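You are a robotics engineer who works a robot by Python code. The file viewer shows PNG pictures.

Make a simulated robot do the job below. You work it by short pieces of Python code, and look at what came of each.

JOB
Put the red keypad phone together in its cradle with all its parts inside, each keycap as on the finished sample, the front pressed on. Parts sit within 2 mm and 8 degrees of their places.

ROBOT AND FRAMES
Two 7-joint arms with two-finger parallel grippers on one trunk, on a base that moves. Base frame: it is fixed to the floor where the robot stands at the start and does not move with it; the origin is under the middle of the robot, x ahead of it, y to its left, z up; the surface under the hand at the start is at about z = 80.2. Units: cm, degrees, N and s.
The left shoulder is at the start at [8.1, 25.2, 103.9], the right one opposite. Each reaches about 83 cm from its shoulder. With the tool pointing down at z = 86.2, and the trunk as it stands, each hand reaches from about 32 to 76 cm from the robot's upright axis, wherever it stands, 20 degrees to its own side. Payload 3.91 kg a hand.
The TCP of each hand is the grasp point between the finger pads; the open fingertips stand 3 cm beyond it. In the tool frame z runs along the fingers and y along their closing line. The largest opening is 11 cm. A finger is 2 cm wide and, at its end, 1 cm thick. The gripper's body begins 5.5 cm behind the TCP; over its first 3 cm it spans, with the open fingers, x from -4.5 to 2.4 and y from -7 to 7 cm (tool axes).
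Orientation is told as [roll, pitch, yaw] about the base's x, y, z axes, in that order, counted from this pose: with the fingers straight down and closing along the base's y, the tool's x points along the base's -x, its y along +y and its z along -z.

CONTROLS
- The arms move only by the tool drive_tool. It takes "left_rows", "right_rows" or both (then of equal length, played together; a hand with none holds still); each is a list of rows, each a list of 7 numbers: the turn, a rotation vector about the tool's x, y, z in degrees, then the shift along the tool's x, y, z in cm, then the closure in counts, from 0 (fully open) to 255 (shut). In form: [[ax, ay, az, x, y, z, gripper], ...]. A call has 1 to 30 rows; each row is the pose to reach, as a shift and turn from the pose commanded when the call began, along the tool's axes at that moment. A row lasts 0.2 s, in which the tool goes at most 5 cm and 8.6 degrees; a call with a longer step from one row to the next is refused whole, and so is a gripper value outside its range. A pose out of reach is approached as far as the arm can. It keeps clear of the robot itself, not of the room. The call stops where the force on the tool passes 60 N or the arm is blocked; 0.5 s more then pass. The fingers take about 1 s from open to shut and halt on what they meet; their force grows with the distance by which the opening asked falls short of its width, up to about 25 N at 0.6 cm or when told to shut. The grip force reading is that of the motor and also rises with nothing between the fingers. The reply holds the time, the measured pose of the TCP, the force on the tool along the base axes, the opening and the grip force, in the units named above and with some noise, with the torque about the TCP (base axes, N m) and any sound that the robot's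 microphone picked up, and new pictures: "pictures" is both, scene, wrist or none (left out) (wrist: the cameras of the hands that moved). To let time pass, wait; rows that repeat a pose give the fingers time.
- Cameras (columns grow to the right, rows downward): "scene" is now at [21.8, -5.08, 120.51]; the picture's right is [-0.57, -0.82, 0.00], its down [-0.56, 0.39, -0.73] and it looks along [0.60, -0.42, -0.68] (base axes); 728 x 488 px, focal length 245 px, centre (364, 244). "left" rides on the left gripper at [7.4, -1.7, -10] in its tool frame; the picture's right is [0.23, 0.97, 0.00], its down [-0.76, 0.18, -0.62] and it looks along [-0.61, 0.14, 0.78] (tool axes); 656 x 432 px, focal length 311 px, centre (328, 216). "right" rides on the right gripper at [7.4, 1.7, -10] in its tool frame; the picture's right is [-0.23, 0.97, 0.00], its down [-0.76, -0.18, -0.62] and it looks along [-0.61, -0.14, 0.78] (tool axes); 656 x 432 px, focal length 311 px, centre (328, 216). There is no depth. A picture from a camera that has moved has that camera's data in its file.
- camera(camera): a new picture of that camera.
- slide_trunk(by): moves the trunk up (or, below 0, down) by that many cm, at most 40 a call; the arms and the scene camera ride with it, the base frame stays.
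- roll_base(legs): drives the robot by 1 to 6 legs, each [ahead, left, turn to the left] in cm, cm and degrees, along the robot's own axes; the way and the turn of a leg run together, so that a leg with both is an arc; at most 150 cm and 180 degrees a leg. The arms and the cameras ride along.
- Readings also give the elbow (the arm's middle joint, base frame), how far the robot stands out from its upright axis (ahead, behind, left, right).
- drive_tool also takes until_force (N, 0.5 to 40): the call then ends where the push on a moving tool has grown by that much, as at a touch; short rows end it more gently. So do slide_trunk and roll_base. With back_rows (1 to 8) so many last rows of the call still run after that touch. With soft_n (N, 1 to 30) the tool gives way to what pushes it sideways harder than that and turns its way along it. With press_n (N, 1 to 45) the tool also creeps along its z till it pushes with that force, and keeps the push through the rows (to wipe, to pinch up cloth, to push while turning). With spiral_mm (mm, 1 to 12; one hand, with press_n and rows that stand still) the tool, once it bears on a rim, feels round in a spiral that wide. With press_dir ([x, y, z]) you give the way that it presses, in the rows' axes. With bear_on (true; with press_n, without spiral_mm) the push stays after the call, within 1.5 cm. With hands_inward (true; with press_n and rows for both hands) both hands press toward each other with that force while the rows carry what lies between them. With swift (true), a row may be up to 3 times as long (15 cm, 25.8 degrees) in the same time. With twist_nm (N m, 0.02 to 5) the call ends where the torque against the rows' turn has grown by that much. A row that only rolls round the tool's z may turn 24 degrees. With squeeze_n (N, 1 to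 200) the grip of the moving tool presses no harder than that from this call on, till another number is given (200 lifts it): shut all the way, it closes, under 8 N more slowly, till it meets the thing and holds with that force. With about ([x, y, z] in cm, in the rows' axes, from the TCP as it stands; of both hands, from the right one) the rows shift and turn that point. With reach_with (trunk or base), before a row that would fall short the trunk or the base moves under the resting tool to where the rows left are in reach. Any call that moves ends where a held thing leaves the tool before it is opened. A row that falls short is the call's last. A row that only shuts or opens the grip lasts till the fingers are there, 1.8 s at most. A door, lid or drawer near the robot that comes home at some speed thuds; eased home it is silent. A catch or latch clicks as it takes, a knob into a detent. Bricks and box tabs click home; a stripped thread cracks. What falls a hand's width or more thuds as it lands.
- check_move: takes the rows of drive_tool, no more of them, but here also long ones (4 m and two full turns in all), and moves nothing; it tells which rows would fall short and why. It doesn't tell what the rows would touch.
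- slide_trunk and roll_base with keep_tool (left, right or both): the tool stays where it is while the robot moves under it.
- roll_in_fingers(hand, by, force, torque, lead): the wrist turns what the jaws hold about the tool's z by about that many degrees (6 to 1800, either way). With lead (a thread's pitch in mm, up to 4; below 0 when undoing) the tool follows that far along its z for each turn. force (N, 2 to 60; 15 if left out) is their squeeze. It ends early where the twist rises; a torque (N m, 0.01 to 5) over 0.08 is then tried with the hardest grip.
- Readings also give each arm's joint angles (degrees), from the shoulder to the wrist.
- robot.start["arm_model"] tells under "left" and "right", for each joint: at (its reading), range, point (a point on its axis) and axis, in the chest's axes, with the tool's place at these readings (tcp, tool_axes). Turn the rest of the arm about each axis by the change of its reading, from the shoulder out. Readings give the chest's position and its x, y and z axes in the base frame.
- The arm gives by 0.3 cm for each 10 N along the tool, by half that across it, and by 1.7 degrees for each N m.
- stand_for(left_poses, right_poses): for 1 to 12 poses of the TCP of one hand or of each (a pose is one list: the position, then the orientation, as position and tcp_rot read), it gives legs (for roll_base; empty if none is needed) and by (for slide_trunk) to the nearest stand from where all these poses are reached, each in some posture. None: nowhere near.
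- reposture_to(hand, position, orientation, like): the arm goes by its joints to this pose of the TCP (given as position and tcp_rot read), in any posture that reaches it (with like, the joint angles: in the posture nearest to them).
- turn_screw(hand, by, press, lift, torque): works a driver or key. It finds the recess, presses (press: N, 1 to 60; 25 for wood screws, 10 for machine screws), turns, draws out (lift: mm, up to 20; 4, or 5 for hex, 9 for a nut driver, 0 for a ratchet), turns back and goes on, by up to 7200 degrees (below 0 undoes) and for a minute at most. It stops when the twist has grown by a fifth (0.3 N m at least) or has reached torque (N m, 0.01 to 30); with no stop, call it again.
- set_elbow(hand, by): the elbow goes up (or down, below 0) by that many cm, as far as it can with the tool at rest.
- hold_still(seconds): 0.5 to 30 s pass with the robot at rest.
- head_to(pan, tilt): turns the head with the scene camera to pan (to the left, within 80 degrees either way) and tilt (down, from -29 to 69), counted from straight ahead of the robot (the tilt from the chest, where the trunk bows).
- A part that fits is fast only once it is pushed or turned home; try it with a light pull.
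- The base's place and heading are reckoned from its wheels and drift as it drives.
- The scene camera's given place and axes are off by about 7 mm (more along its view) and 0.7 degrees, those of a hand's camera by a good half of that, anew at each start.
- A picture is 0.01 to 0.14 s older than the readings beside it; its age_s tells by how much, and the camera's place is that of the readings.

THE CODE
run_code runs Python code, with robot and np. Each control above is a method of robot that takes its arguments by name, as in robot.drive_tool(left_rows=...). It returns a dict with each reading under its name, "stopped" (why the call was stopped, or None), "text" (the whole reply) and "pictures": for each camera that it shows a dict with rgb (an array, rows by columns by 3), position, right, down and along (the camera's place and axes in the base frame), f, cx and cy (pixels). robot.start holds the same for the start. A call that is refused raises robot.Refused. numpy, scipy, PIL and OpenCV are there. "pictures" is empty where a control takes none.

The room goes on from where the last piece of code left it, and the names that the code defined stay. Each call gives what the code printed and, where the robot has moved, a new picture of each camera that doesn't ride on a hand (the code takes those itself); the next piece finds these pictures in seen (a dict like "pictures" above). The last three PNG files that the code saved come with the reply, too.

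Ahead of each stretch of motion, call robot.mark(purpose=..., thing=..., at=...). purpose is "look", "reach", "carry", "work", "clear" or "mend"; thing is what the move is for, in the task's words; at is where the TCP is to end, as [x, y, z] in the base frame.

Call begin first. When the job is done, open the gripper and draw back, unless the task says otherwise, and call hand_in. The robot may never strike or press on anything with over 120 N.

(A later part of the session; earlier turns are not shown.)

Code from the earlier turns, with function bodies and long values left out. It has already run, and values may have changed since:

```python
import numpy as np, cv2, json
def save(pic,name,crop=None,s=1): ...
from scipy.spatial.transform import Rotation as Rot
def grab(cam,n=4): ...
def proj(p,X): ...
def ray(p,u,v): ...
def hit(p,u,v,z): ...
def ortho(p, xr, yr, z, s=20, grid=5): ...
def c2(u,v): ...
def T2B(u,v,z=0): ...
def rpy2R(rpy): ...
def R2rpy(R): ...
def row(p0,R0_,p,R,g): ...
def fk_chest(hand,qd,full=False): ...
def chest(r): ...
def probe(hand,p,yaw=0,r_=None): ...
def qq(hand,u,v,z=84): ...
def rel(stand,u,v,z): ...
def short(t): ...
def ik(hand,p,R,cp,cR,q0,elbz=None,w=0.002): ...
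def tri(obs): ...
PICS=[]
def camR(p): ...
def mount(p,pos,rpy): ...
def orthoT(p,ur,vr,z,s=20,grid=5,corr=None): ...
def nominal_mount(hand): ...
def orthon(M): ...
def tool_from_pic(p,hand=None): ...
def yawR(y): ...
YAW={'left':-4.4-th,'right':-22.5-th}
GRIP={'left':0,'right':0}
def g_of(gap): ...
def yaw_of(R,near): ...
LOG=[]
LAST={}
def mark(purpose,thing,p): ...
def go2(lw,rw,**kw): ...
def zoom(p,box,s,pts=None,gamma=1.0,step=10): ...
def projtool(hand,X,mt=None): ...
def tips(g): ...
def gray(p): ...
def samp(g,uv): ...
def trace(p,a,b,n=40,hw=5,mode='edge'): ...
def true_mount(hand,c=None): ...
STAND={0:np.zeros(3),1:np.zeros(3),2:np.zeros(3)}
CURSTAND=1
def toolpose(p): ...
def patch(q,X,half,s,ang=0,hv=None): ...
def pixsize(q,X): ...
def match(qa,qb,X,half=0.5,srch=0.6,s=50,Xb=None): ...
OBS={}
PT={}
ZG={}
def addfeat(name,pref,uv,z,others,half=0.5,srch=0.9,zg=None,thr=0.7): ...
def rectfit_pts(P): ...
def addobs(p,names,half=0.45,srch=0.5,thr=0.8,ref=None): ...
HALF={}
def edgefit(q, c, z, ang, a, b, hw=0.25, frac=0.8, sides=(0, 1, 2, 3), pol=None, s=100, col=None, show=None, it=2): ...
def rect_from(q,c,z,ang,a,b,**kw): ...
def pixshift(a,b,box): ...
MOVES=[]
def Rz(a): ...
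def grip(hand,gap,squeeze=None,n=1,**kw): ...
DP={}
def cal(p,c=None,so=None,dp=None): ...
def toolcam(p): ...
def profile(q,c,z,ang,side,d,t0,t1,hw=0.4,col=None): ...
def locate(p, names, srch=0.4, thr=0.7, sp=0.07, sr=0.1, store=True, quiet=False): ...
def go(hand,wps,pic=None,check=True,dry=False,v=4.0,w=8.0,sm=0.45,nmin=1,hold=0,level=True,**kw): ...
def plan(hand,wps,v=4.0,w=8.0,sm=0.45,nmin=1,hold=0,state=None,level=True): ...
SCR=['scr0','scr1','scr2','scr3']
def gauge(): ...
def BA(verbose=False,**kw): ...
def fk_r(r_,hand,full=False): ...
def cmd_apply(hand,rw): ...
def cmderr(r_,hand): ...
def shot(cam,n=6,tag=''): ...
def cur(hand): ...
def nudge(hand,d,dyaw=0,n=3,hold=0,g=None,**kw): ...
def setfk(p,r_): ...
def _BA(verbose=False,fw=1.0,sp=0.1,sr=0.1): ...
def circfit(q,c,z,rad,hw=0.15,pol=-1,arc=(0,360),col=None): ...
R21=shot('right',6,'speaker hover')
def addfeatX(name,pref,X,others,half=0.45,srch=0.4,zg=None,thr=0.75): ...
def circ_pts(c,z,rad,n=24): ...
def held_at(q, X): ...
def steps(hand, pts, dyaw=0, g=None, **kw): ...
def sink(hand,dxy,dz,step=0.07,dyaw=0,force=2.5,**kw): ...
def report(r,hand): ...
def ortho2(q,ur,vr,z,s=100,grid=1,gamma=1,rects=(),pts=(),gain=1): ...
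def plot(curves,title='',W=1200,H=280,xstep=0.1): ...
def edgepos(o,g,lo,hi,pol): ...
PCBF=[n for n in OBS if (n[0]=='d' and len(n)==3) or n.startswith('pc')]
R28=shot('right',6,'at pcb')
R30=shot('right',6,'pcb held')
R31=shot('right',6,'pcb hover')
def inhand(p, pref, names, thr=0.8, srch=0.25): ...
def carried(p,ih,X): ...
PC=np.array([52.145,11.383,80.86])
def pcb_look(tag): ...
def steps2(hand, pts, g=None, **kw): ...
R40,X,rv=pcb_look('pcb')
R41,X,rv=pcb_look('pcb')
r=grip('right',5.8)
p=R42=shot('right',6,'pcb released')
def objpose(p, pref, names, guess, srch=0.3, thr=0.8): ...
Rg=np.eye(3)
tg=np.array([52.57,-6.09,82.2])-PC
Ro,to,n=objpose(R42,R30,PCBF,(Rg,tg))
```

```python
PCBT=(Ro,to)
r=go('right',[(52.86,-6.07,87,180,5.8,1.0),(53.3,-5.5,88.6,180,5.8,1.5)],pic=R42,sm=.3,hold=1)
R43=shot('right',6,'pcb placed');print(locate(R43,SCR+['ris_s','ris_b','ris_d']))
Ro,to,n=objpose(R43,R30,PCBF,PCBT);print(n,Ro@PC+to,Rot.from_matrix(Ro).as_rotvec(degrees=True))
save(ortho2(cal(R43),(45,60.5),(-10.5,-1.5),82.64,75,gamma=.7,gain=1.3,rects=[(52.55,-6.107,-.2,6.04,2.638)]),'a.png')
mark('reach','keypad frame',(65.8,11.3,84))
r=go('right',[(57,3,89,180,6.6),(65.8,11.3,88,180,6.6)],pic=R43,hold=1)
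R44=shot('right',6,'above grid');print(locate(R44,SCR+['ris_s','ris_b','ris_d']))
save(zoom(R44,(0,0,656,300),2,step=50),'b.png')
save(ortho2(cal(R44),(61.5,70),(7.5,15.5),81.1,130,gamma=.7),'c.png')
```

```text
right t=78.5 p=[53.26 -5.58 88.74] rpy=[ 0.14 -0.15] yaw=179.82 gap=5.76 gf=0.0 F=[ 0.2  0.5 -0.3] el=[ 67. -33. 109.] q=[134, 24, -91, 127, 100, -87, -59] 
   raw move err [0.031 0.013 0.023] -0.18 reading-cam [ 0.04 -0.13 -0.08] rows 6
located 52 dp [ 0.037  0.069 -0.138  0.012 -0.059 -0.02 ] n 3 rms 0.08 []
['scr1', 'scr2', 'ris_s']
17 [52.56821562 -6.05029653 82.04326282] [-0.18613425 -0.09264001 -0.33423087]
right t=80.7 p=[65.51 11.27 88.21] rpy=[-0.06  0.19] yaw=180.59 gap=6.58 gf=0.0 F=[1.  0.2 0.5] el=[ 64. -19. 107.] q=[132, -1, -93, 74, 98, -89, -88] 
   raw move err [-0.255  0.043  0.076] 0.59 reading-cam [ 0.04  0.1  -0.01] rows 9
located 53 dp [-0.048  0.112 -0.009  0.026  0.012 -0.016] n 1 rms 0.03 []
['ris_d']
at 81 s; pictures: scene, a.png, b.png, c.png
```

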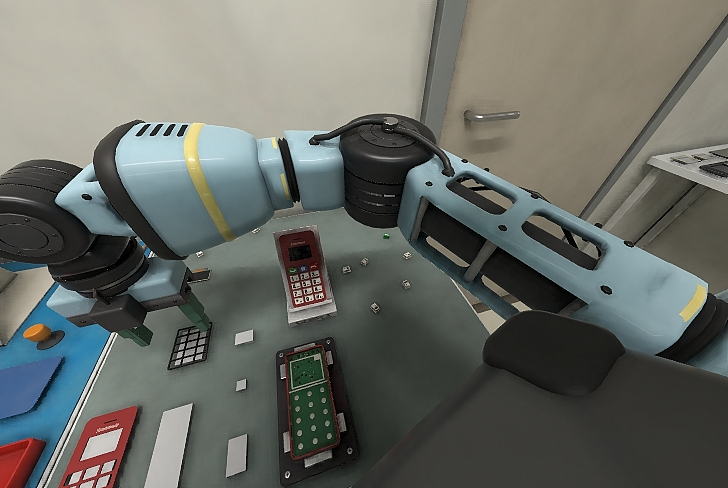

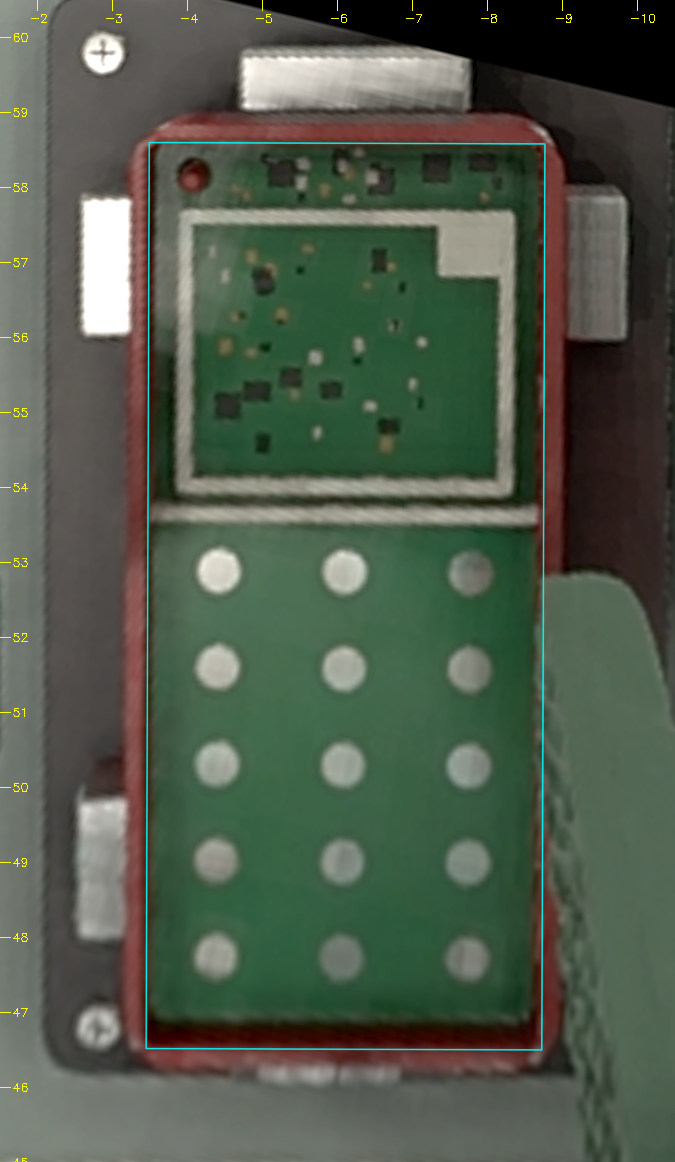

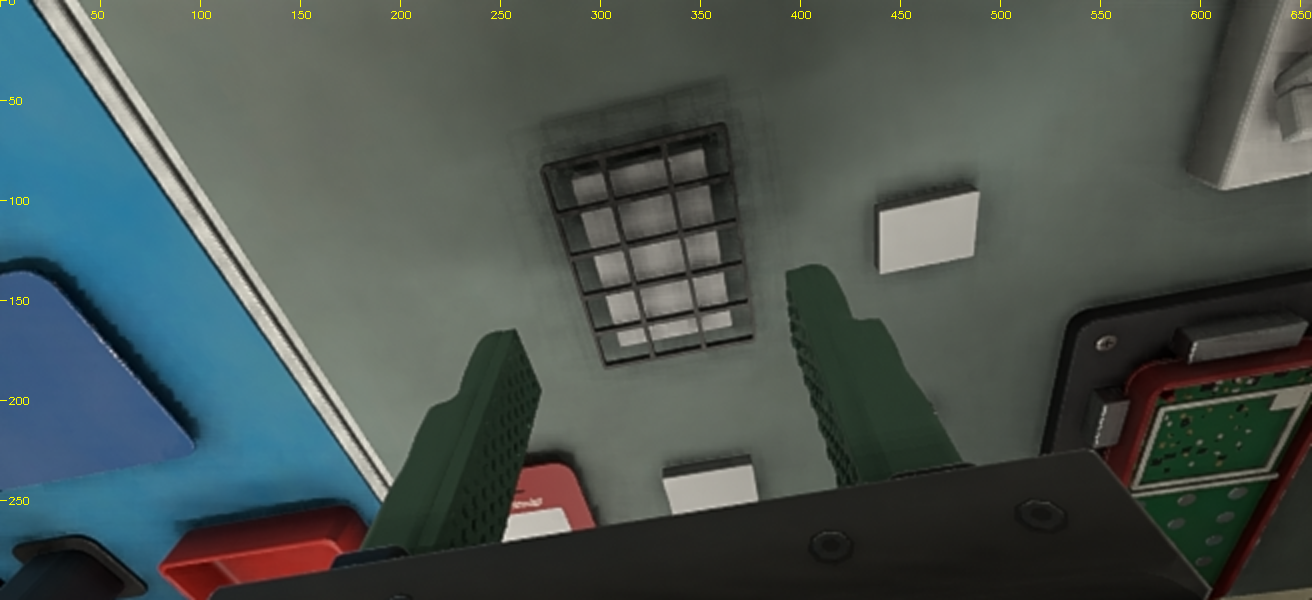

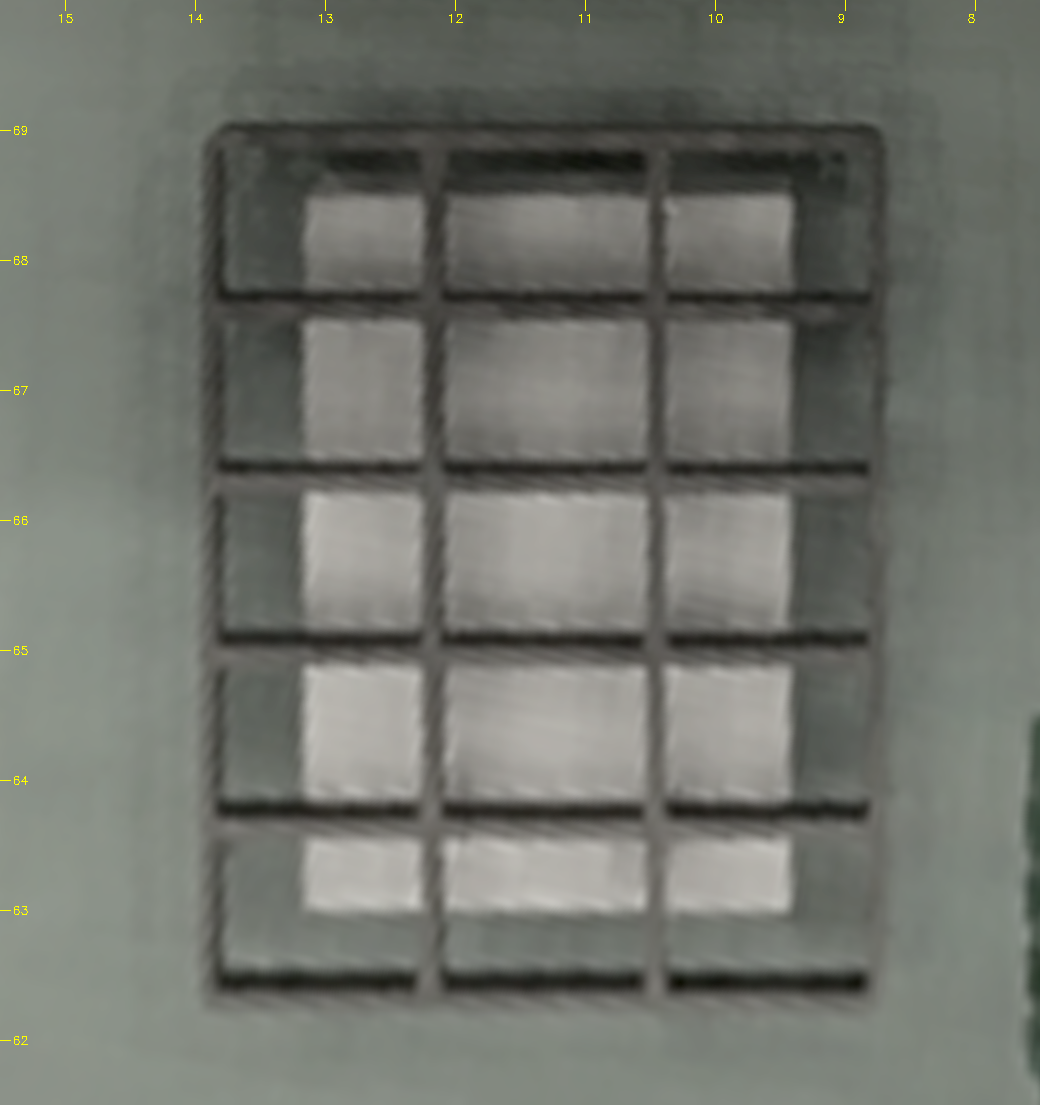

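```python
# the board's features in their new place
PF=[]
for n in PCBF:
    X=Ro@PT[n]+to;nm='P'+n;obs={}
    for p in(R42,R43,R44):
        q=cal(p);uv=proj(q,X)
        if not(10<uv[0]<646 and 8<uv[1]<290): continue
        if p is R44 and n[0]=='d' and n[1]!='0': continue
        f=dict(p);f['id']=9999;f['tp']=(Ro.T@(q['tp']-to),Ro.T@q['R']);f['stand']=1;qb=cal(f);qa=cal(R28)
        Y,c=match(qa,qb,hit(qa,*OBS[n][R28['id']],PT[n][2]),HALF.get(n,.45),.25,Xb=PT[n]) if R28['id'] in OBS[n] else (None,0)
        if c>.85: obs[p['id']]=proj(qb,Y)
    if len(obs)>1:
        OBS[nm]=obs;PT[nm]=X;HALF[nm]=.42 if n[0]=='d' else HALF.get(n,.45);PF.append(nm)
        if n[0]=='d': ZG[nm]='Pdome'
print(PF)
GF=[]
for i,u in enumerate([67.62,66.29,64.97,63.65]):
    for j,v in enumerate([12.18,10.46]):
        addfeatX('g%d%d'%(i,j),R44,np.array([u,v,81.0]),[],.45,zg='grid');GF.append('g%d%d'%(i,j))
r=go('right',[(65.62,11.32,85.0,179.9,5.9,1.5),(65.62,11.32,84.2,179.9,5.9,.4)],pic=R44,sm=.3,hold=1,until_force=4)
R45=shot('right',6,'at grid');print(locate(R45,GF+['ris_d']))
print(cal(R45)['tp'],R2rpy(cal(R45)['R']))
save(ortho2(cal(R45),(61.5,70),(7.5,15.5),81.06,130,gamma=.7),'c.png')
```

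```text
['Ppcb_sq', 'Pd00', 'Pd01', 'Pd02', 'Pd10', 'Pd11', 'Pd12', 'Pd20', 'Pd21', 'Pd22', 'Pd30', 'Pd31', 'Pd32', 'Pd40', 'Pd41', 'Pd42', 'Ppc1']
g00 [67.62 12.18 81.  ] []
g01 [67.62 10.46 81.  ] []
g10 [66.29 12.18 81.  ] []
g11 [66.29 10.46 81.  ] []
g20 [64.97 12.18 81.  ] []
g21 [64.97 10.46 81.  ] []
g30 [63.65 12.18 81.  ] []
g31 [63.65 10.46 81.  ] []
right t=83.0 p=[65.9  11.35 84.02] rpy=[-0.16 -0.13] yaw=179.74 gap=5.95 gf=0.1 F=[ 0.1 -1.2 -0.1] el=[ 65. -20. 105.] q=[127, -1, -95, 74, 95, -86, -87] 
   raw move err [ 0.237  0.146 -0.191] -0.16 reading-cam [-0.09  0.03  0.07] rows 7
located 54 dp [-0.054  0.138 -0.037  0.021 -0.001  0.028] n 9 rms 0.13 []
['g00', 'g01', 'g10', 'g11', 'g20', 'g21', 'g30', 'g31', 'ris_d']
[65.85031617 11.49215928 83.98013475] [ -0.1811633   -0.13362084 179.76835566]
at 83 s; pictures: scene, c.png
```

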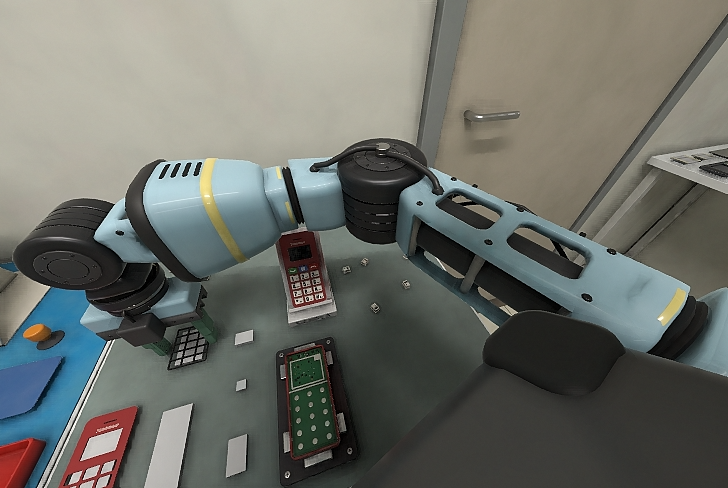

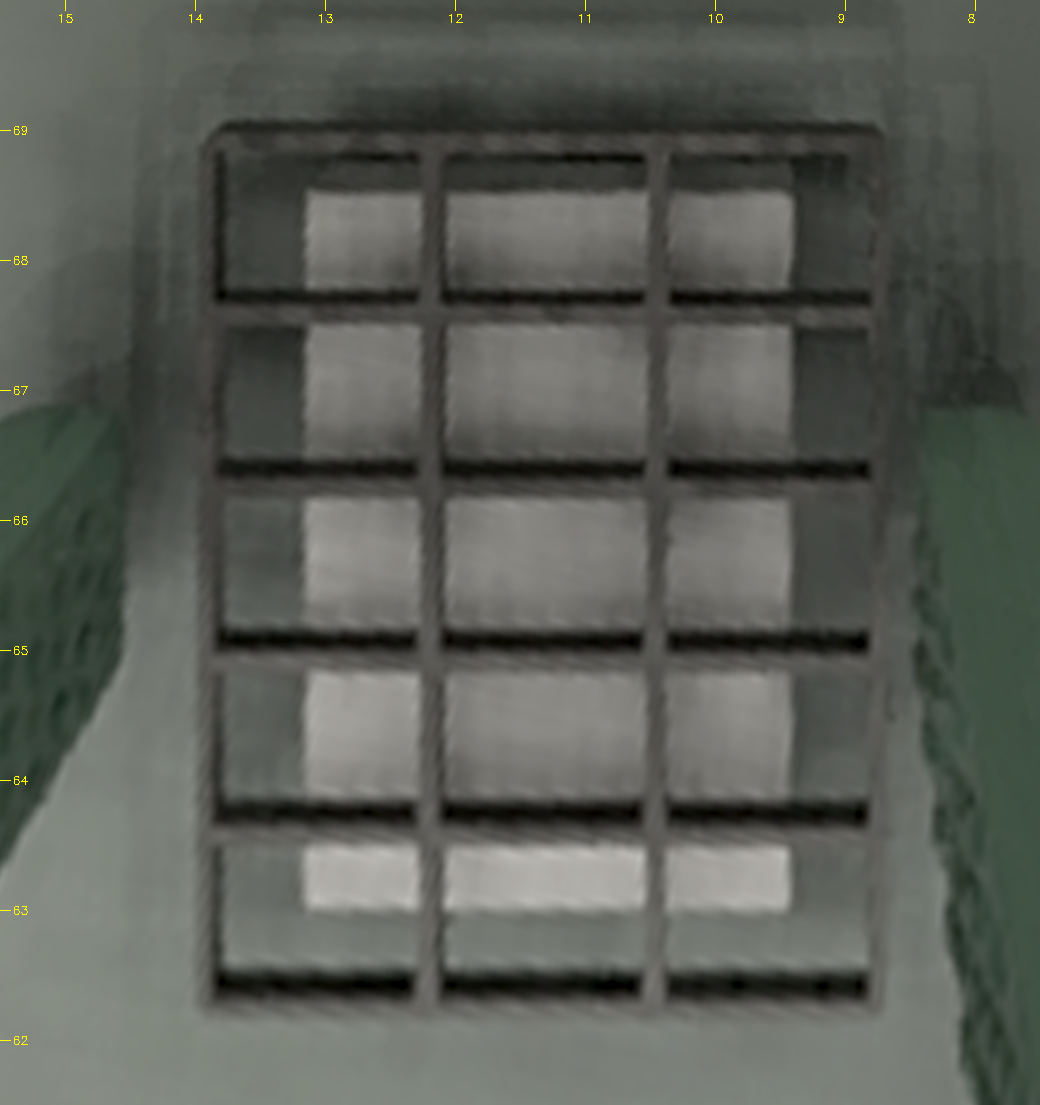

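```python
r=steps2('right',[(-.1,-.085,-.015,0),(-.21,-.17,-.035,0),(-.21,-.17,-.035,0)],until_force=3)
R46=shot('right',6,'at grid');locate(R46,GF+['ris_d'])
print(cal(R46)['tp'],R2rpy(cal(R46)['R']))
ims=[]
q=cal(R46)
for k,d_,rng in [(0,0,(-.6,.6)),(2,0,(-.4,.4))]:
    cs=[]
    for p in(R44,R45,R46):
        o,g=profile(cal(p),(65.6,11.32),81.06,-.1,k,d_,*rng,3.7 if k==0 else 3,col=(.3,.59,.11));cs.append((o,g,p['id']))
    ims.append(plot(cs,'side %d'%k,W=1500,H=350,xstep=.25))
save(np.vstack(ims),'c.png')
```

```text
right t=83.8 p=[65.78 11.13 84.12] rpy=[-0.24 -0.04] yaw=179.75 gap=5.95 gf=0.0 F=[ 0.1 -0.6  0. ] el=[ 64. -20. 105.] q=[128, 0, -94, 75, 94, -86, -87] 
   fk moved [-0.127 -0.222  0.102] [ 0.08 -0.09  0.01] asked [-0.21  -0.17  -0.035  0.   ]
located 55 dp [-0.08   0.093 -0.125  0.091  0.069 -0.126] n 9 rms 0.15 []
[65.69768318 11.22418108 83.99443467] [ -0.32843317  -0.11199161 179.62796783]
at 84 s; pictures: scene, c.png
```

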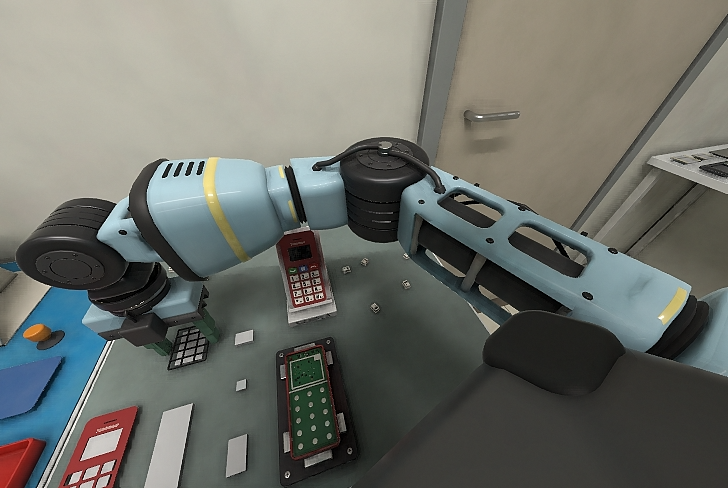

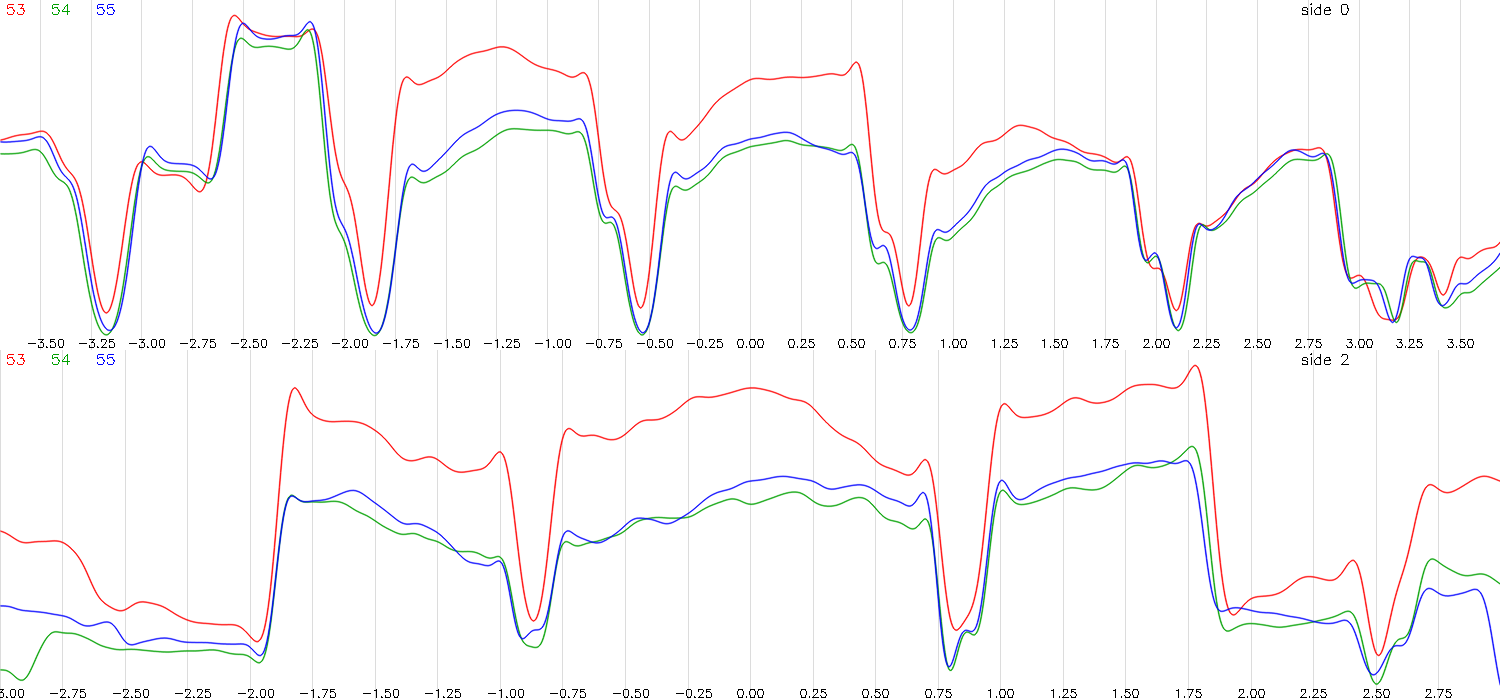

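```python
r=grip('right',0,10)
R47=shot('right',6,'grid held')
tq=toolcam(R47)
save(ortho2(tq,(-4,4),(-4,4),-2.86,130,gamma=.7),'a.png')
ims=[]
for k,rng,hw in [(0,(-.6,.6),3.7),(2,(-.4,.4),3)]:
    cs=[]
    for t in((-1.3,0,1.3) if k==0 else(-2.65+.15,0.15,2.65+.15)):
        o,g=profile(tq,(0,0),-2.86,0,k,0,t-.3,t+.3,hw,col=(.3,.59,.11));cs.append((o,g,t))
    ims.append(plot(cs,'side %d'%k,W=1500,H=350,xstep=.25))
save(np.vstack(ims),'c.png')
```

```text
right t=84.8 p=[65.83 11.13 84.13] rpy=[-0.25 -0.04] yaw=179.65 gap=5.15 gf=9.4 F=[ 0.3 -0.2  0.6] el=[ 64. -20. 105.] q=[128, 0, -94, 75, 94, -86, -87] 
   extra: {'right_mean force': [-0.17, 0.21, -0.09]}
at 85 s; pictures: scene, a.png, c.png
```

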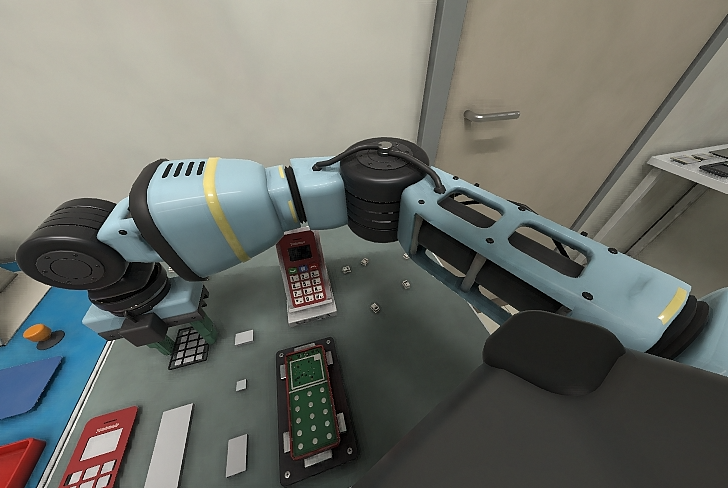

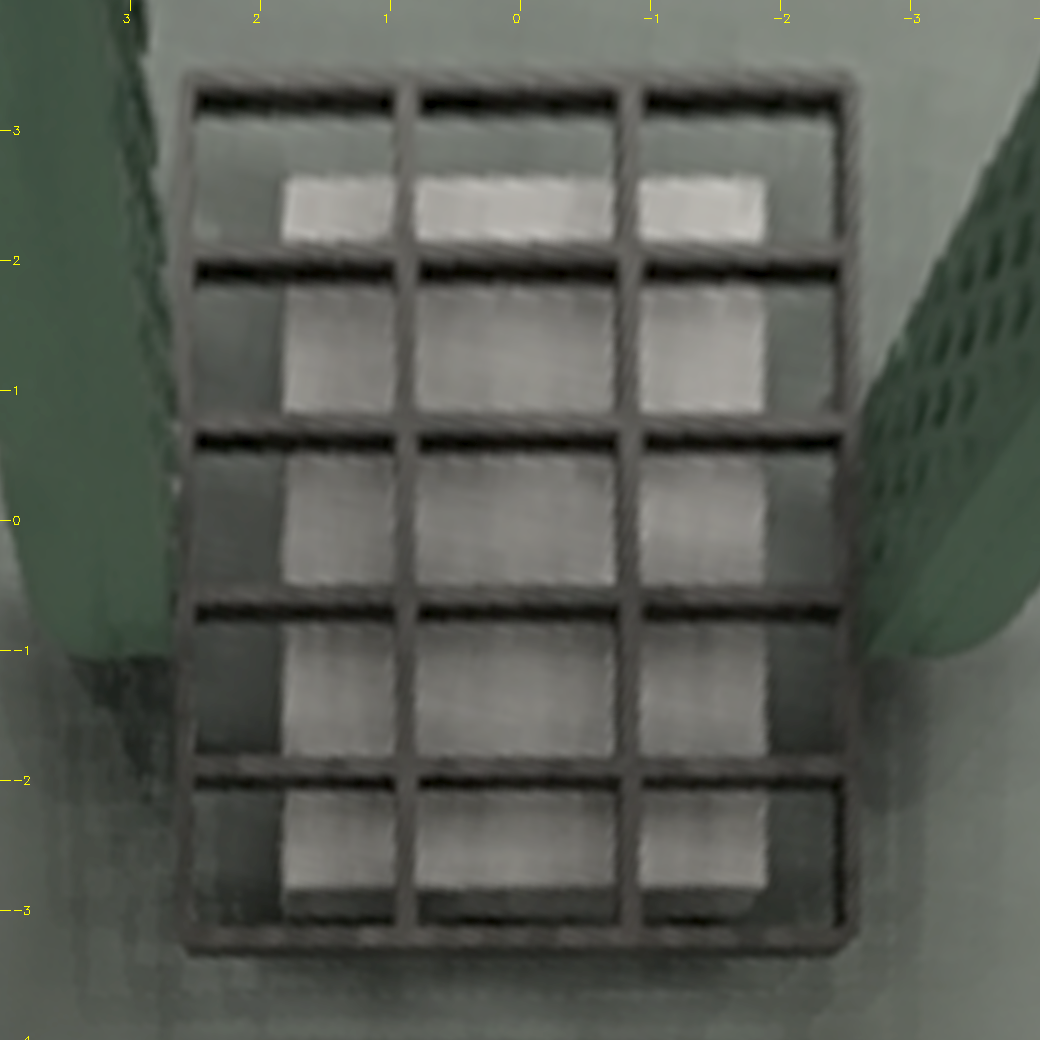

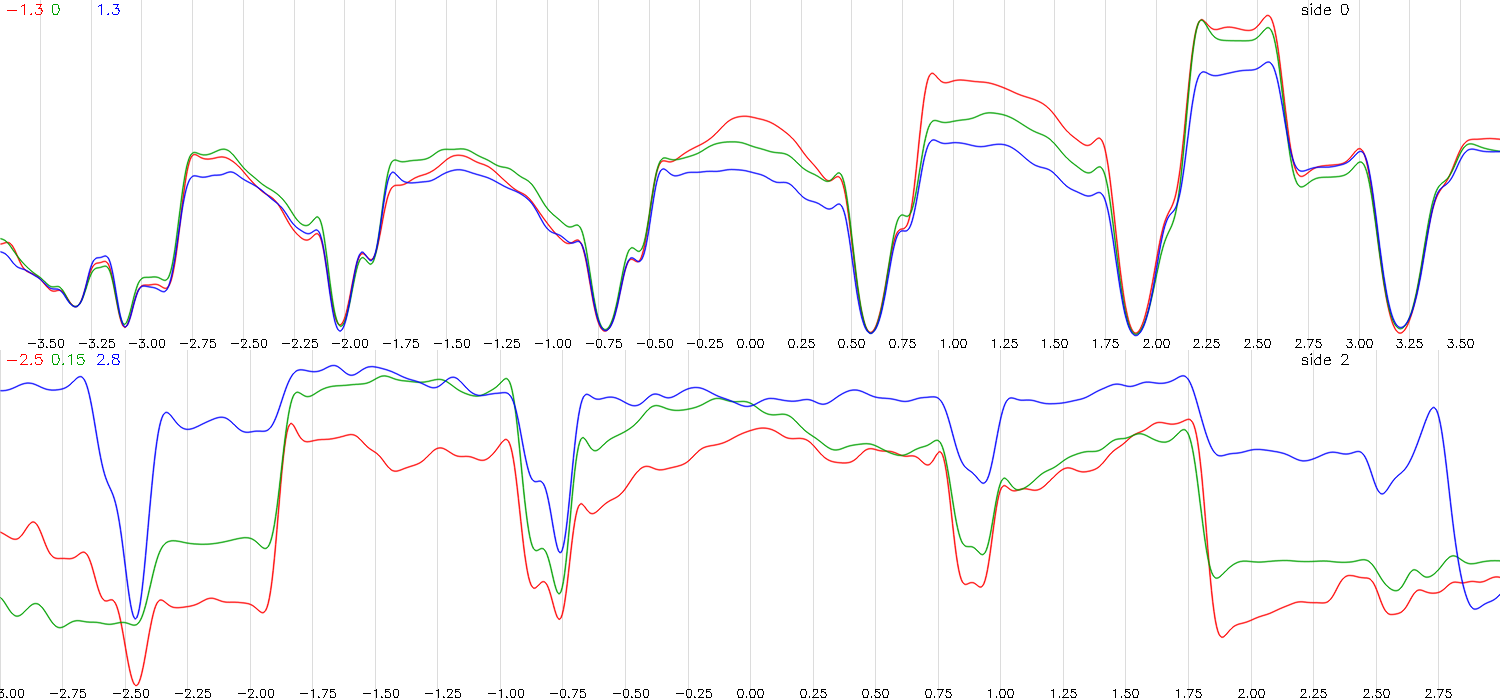

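```python
for n in GF: OBS.pop(n)
BA(0)
Dm=np.array([[PT['Pd%d%d'%(i,j)] for j in range(3)] for i in range(5)]);print(Dm.mean((0,1)),np.diff(Dm,axis=0).mean((0,1)),np.diff(Dm,axis=1).mean((0,1)))
ims=[]
for k,d_,rng in [(0,6.1,(-1.8,1.8)),(1,6.1,(-1.8,1.8)),(2,2.75,(1.5,3.0)),(2,2.75,(-5.5,-2.0)),(3,2.75,(2.5,5.2)),(0,0.95,(-1.8,1.8))]:
    cs=[]
    for p in(R21,R31,R42,R43):
        o,g=profile(cal(p),(52.55,-6.107),82.64 if d_>1 else 82.48,-.2,k,d_,*rng,.45,col=(.3,.59,.11) if d_<1 else (1,-.3,-.3));cs.append((o,g,p['id']))
    ims.append(plot(cs,'side %d'%k,H=190,xstep=.05))
save(np.vstack(ims),'c.png')
CMD={}
def go(hand,wps,pic=None,check=True,dry=False,v=4.0,w=8.0,sm=0.45,nmin=1,hold=0,level=True,chain=False,**kw):
    raw=cur(hand)
    if chain: s0=CMD[hand]
    elif pic is not None: q=cal(pic);s0=(q['tp'],q['R'])
    else:
        so=STAND[CURSTAND];Z=Rz(so[2]);o=np.array([53,-6,0.]);s0=(Z@(raw[0]-o)+o+np.r_[so[:2],0],Z@raw[1])
    rows,k=plan(hand,wps,v,w,sm,nmin,hold,state=s0,level=level)
    assert len(rows)<=30,len(rows)
    if check or dry:
        t=robot.check_move(**{hand+'_rows':rows})['text']
        if dry: print(len(rows),t); return
        if 'would fall short' in t: raise RuntimeError(t)
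    r=robot.drive_tool(**{hand+'_rows':rows},**kw)
    CMD[hand]=s0;cmd_apply(hand,rows[-1])
    YAW[hand]=k[3];GRIP[hand]=int(round(k[4])); report(r,hand)
    MOVES.append((hand,s0,k,LOG[-1][3:5],r['stopped'],rows,r));LAST['target']=k
    return r
def vs_cmd(p):
    q=cal(p);c=CMD[p['cam']];print('   seen - commanded',(q['tp']-c[0]).round(3),Rot.from_matrix(q['R']@c[1].T).as_rotvec(degrees=True).round(2))
```

```text
R [ 0.143  0.233 -0.797  0.025 -0.449 -0.09 ] sd [0.016 0.023 0.034 0.047 0.049 0.043]
L [ 0.  0.  0. -0. -0. -0.] sd [0.3 0.3 0.6 0.5 0.5 0.5]
stands [-0.325  0.212  0.071  0.    -0.    -0.   ] fing [ 0.966 -0.959  0.088  1.    -1.     0.   ]
z groups {'Pdome': (82.243, 0.061), 'b_in': (82.034, 0.042), 'batt': (80.645, 0.091), 'dome': (80.993, 0.043), 'front': (80.929, 0.057), 'key': (81.037, 0.049), 'pcb': (81.051, 0.047), 'ris': (80.845, 0.041), 'scr': (81.08, 0.04)}
rms {0: 0.12, 1: 0.06, 4: 0.05, 6: 0.1, 9: 0.05, 11: 0.12, 13: 0.04, 14: 0.03, 15: 0.03, 17: 0.12, 18: 0.07, 19: 0.09, 20: 0.09, 21: 0.1, 22: 0.04, 23: 0.03, 24: 0.1, 25: 0.04, 28: 0.08, 29: 0.06, 30: 0.12, 31: 0.08, 32: 0.06, 33: 0.06, 34: 0.06, 35: 0.05, 36: 0.05, 38: 0.04, 39: 0.11, 40: 0.05, 41: 0.04, 42: 0.06, 43: 0.04, 44: 0.04, 46: 0.05, 47: 0.1, 48: 0.06, 49: 0.1, 50: 0.12, 51: 0.09, 52: 0.09, 53: 0.07, 54: 0.04, 55: 0.04}
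gauge shift [ 0.009  0.017 -0.002] 0.08
[50.0442545  -6.04618002 82.24005871] [-1.32043841  0.00913287  0.00008193] [-0.01660575 -1.71695409 -0.00026619]
at 85 s; pictures: c.png
```

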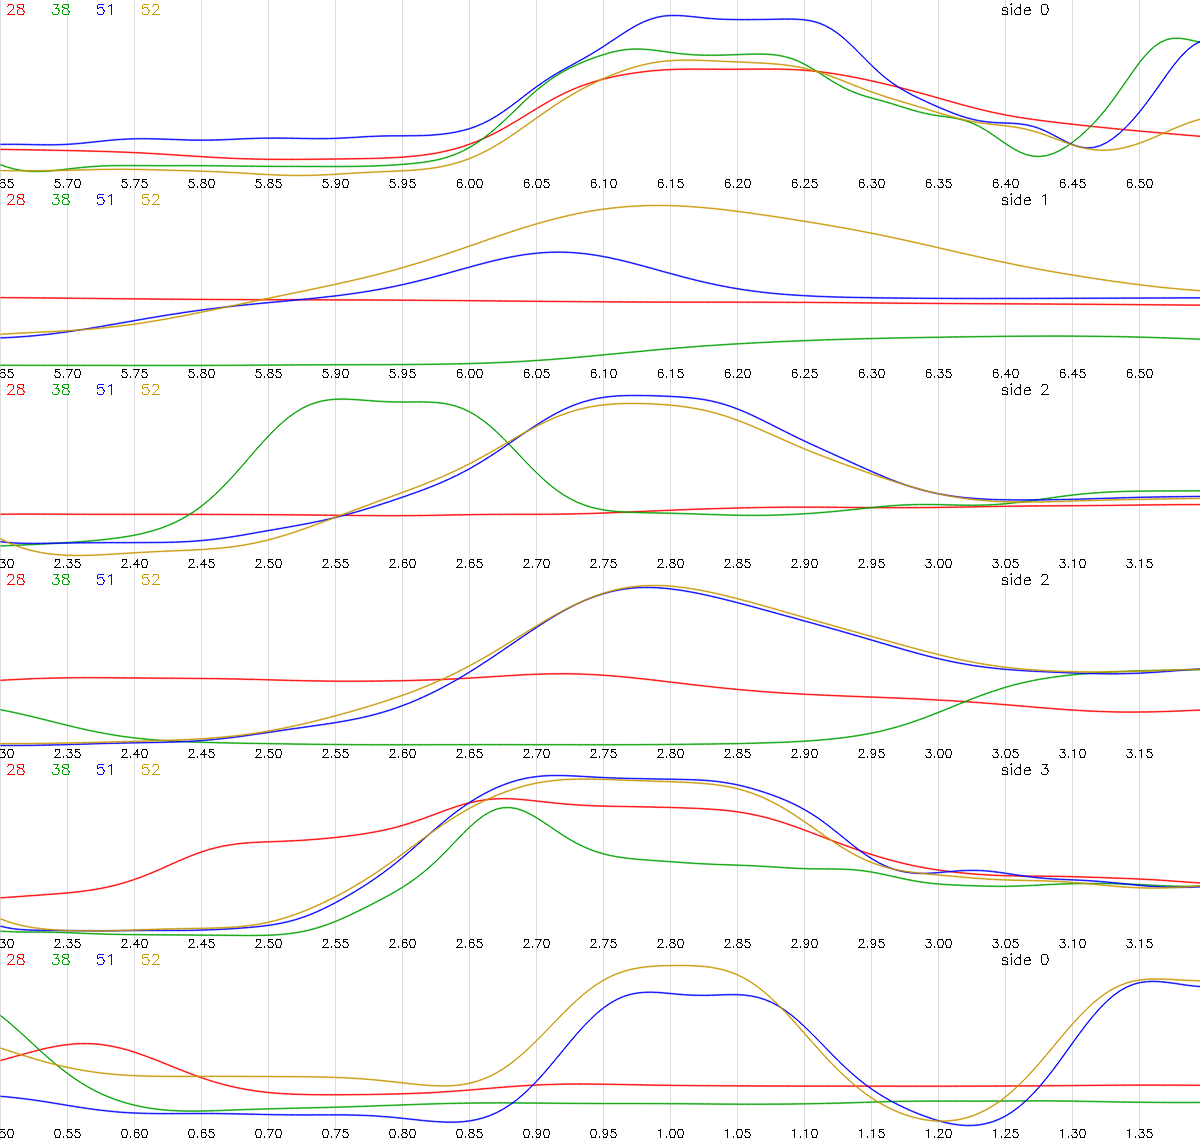

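```python
import inspect
print(cur('right'))
print(GRIP, YAW)
```

```text
(array([65.8259823 , 11.12640092, 84.12610613]), array([[ 0.99998132, -0.00608404, -0.00058616],
       [-0.00608146, -0.99997223,  0.00430732],
       [-0.00061235, -0.00430367, -0.99999055]]))
{'left': 0, 'right': 255} {'left': np.float64(18.2392444305254), 'right': np.float64(179.65155593032185)}
at 85 s; pictures: none, as the robot has not moved
```

```python
print(list(PICS.keys()))
save(PICS['R47'],'a.png',s=2)
save(PICS['R43'],'b.png',s=2)
save(shot('scene',2),'c.png',s=2)
```

```text
Traceback (most recent call last):
  File "code93", line 1, in <module>
    print(list(PICS.keys()))
               ^^^^^^^^^
AttributeError: 'list' object has no attribute 'keys'
at 85 s; pictures: none, as the robot has not moved
```

```python
print(len(PICS))
save(R47,'a.png',s=2)
save(R43,'b.png',s=2)
S=shot('scene',2)
save(S,'c.png',s=2)
```

```text
57
at 85 s; pictures: a.png, b.png, c.png
```

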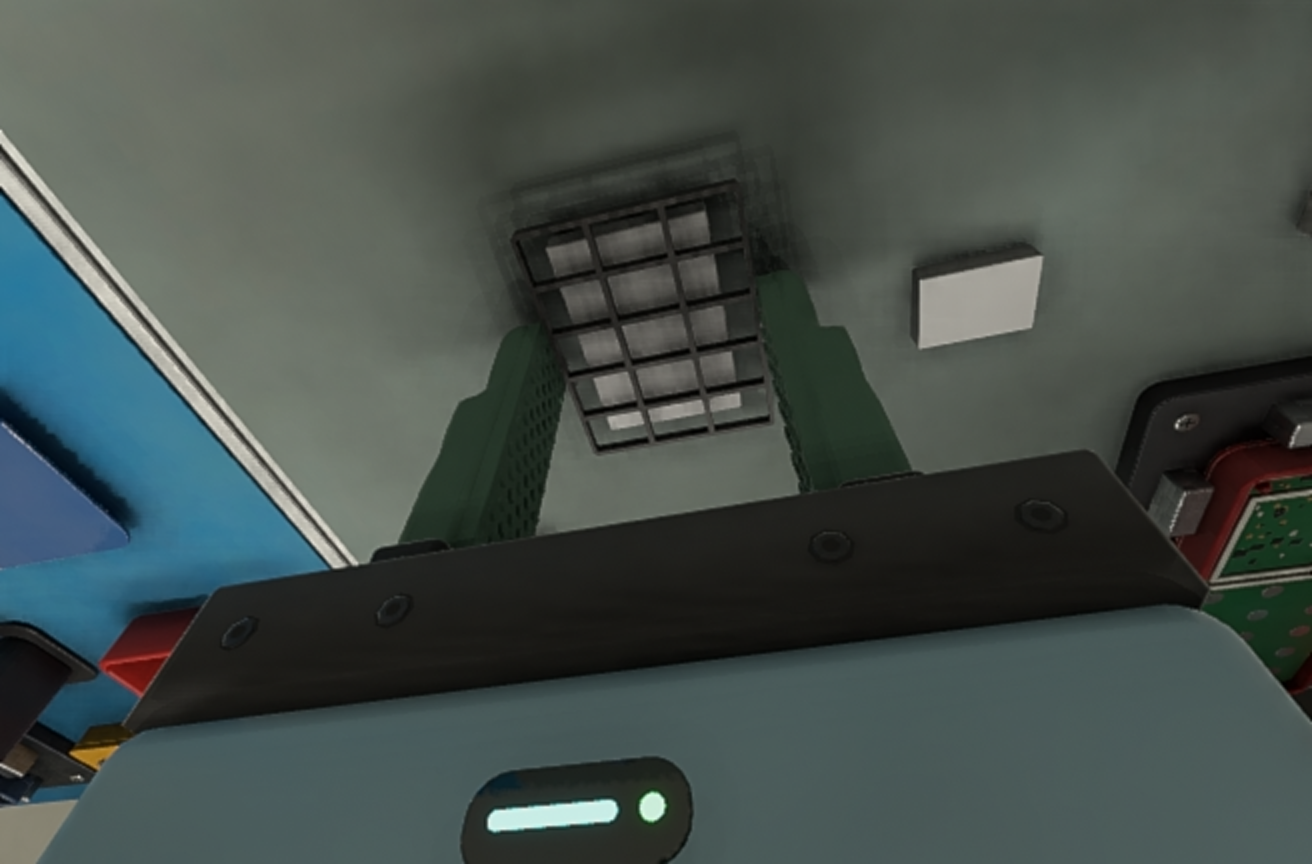

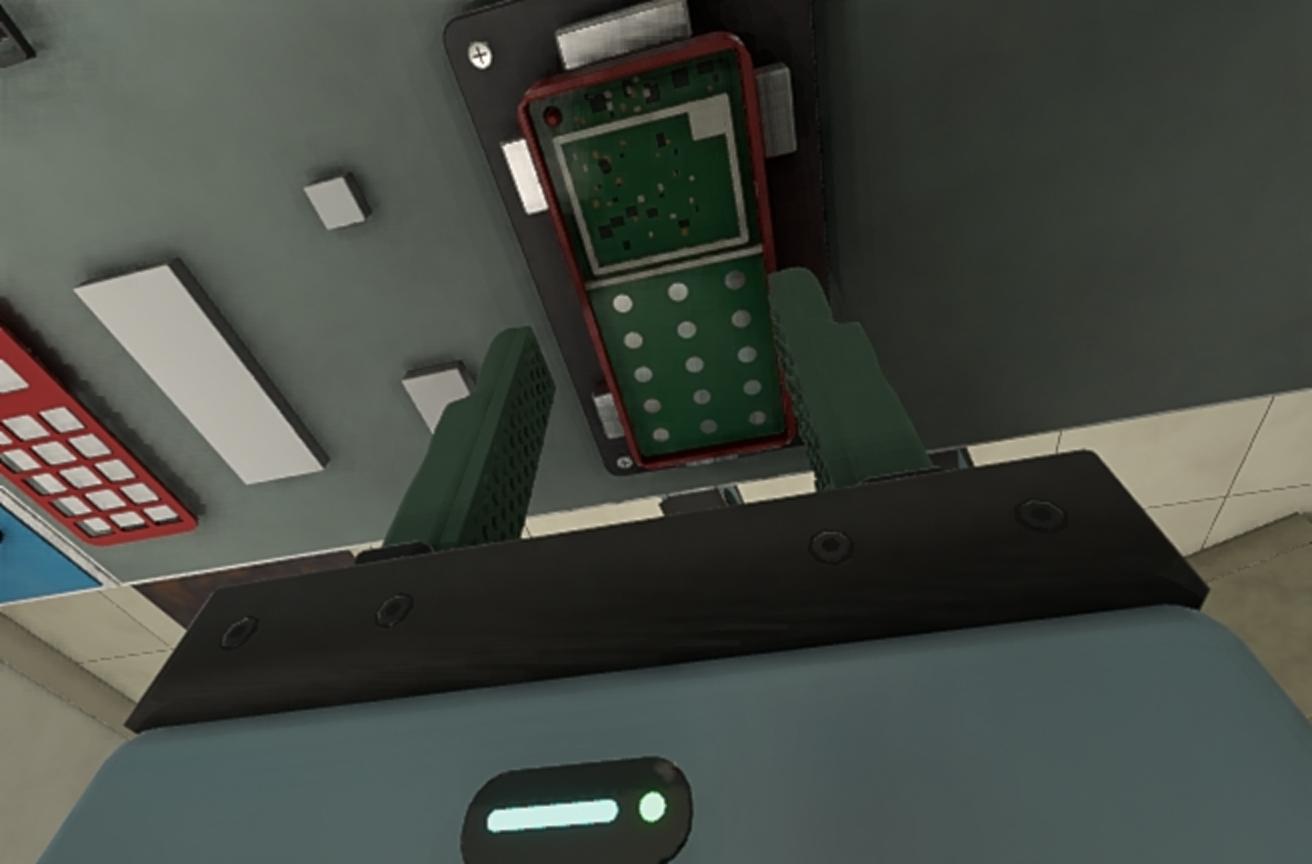

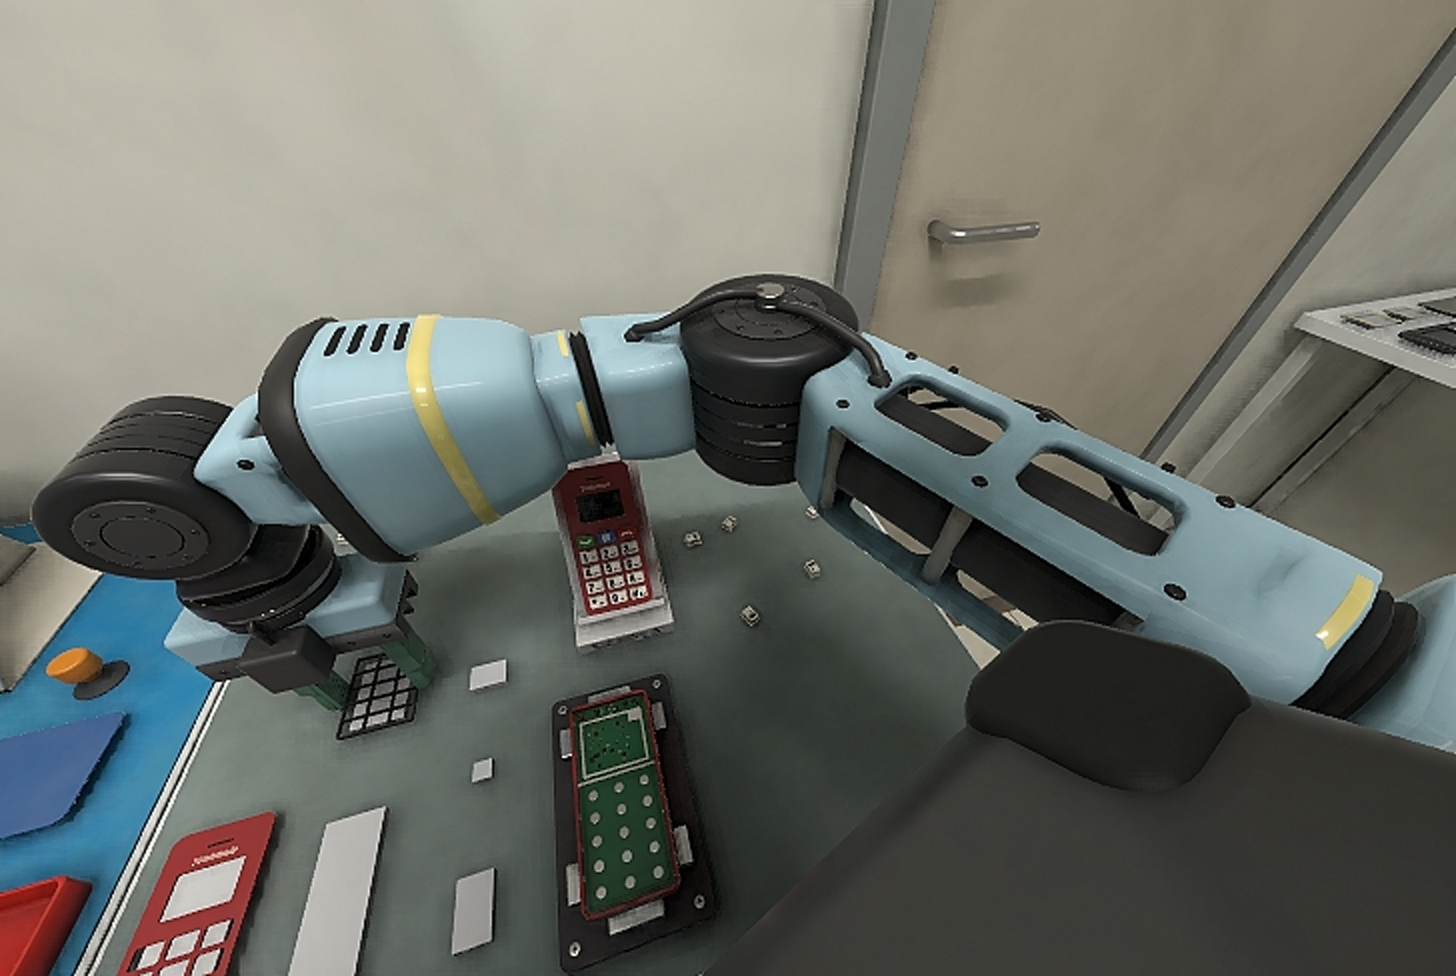

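```python
mark('carry','keypad frame',(50.08,-6.08,85.65))
r=go('right',[(65.7,11.22,85.6,None,None,1.5),(63.5,8.8,87.4,179.8,None),(51.5,-4.5,87.4,179.8,None),(50.08,-6.08,86.25,179.8,None,1.5)],hold=2)
R48=shot('right',6,'grid hover')
print(locate(R48,SCR+PF+['ris_s','ris_b']))
q=cal(R48);print(q['tp'],R2rpy(q['R']))
print('grid centre',held_at(q,(0.093,0.01,-2.86)))
save(R48,'a.png',s=2)
```

```text
right t=87.5 p=[49.97 -6.2  86.15] rpy=[ 0.05 -0.03] yaw=179.69 gap=5.15 gf=8.7 F=[-0.3 -0.7  0.2] el=[ 67. -32. 107.] q=[132, 21, -93, 132, 95, -85, -51] 
   extra: {'right_mean force': [0.45, -0.1, 0.26]}
located 58 dp [-0.109  0.113  0.136 -0.243  0.059 -0.219] n 7 rms 0.72 [('scr1', [0.2, -1.0]), ('Pd12', [-0.7, -1.2]), ('Pd32', [-0.8, 0.7]), ('Pd40', [0.9, 0.1]), ('Pd41', [0.4, 1.4])]
['scr1', 'Pd12', 'Pd32', 'Pd40', 'Pd41', 'Pd42', 'ris_s']
[49.86482898 -6.09168577 86.28246672] [  0.28893088  -0.09085272 179.47123255]
grid centre [49.76707297 -6.11520683 83.42270457]
at 88 s; pictures: scene, a.png
```

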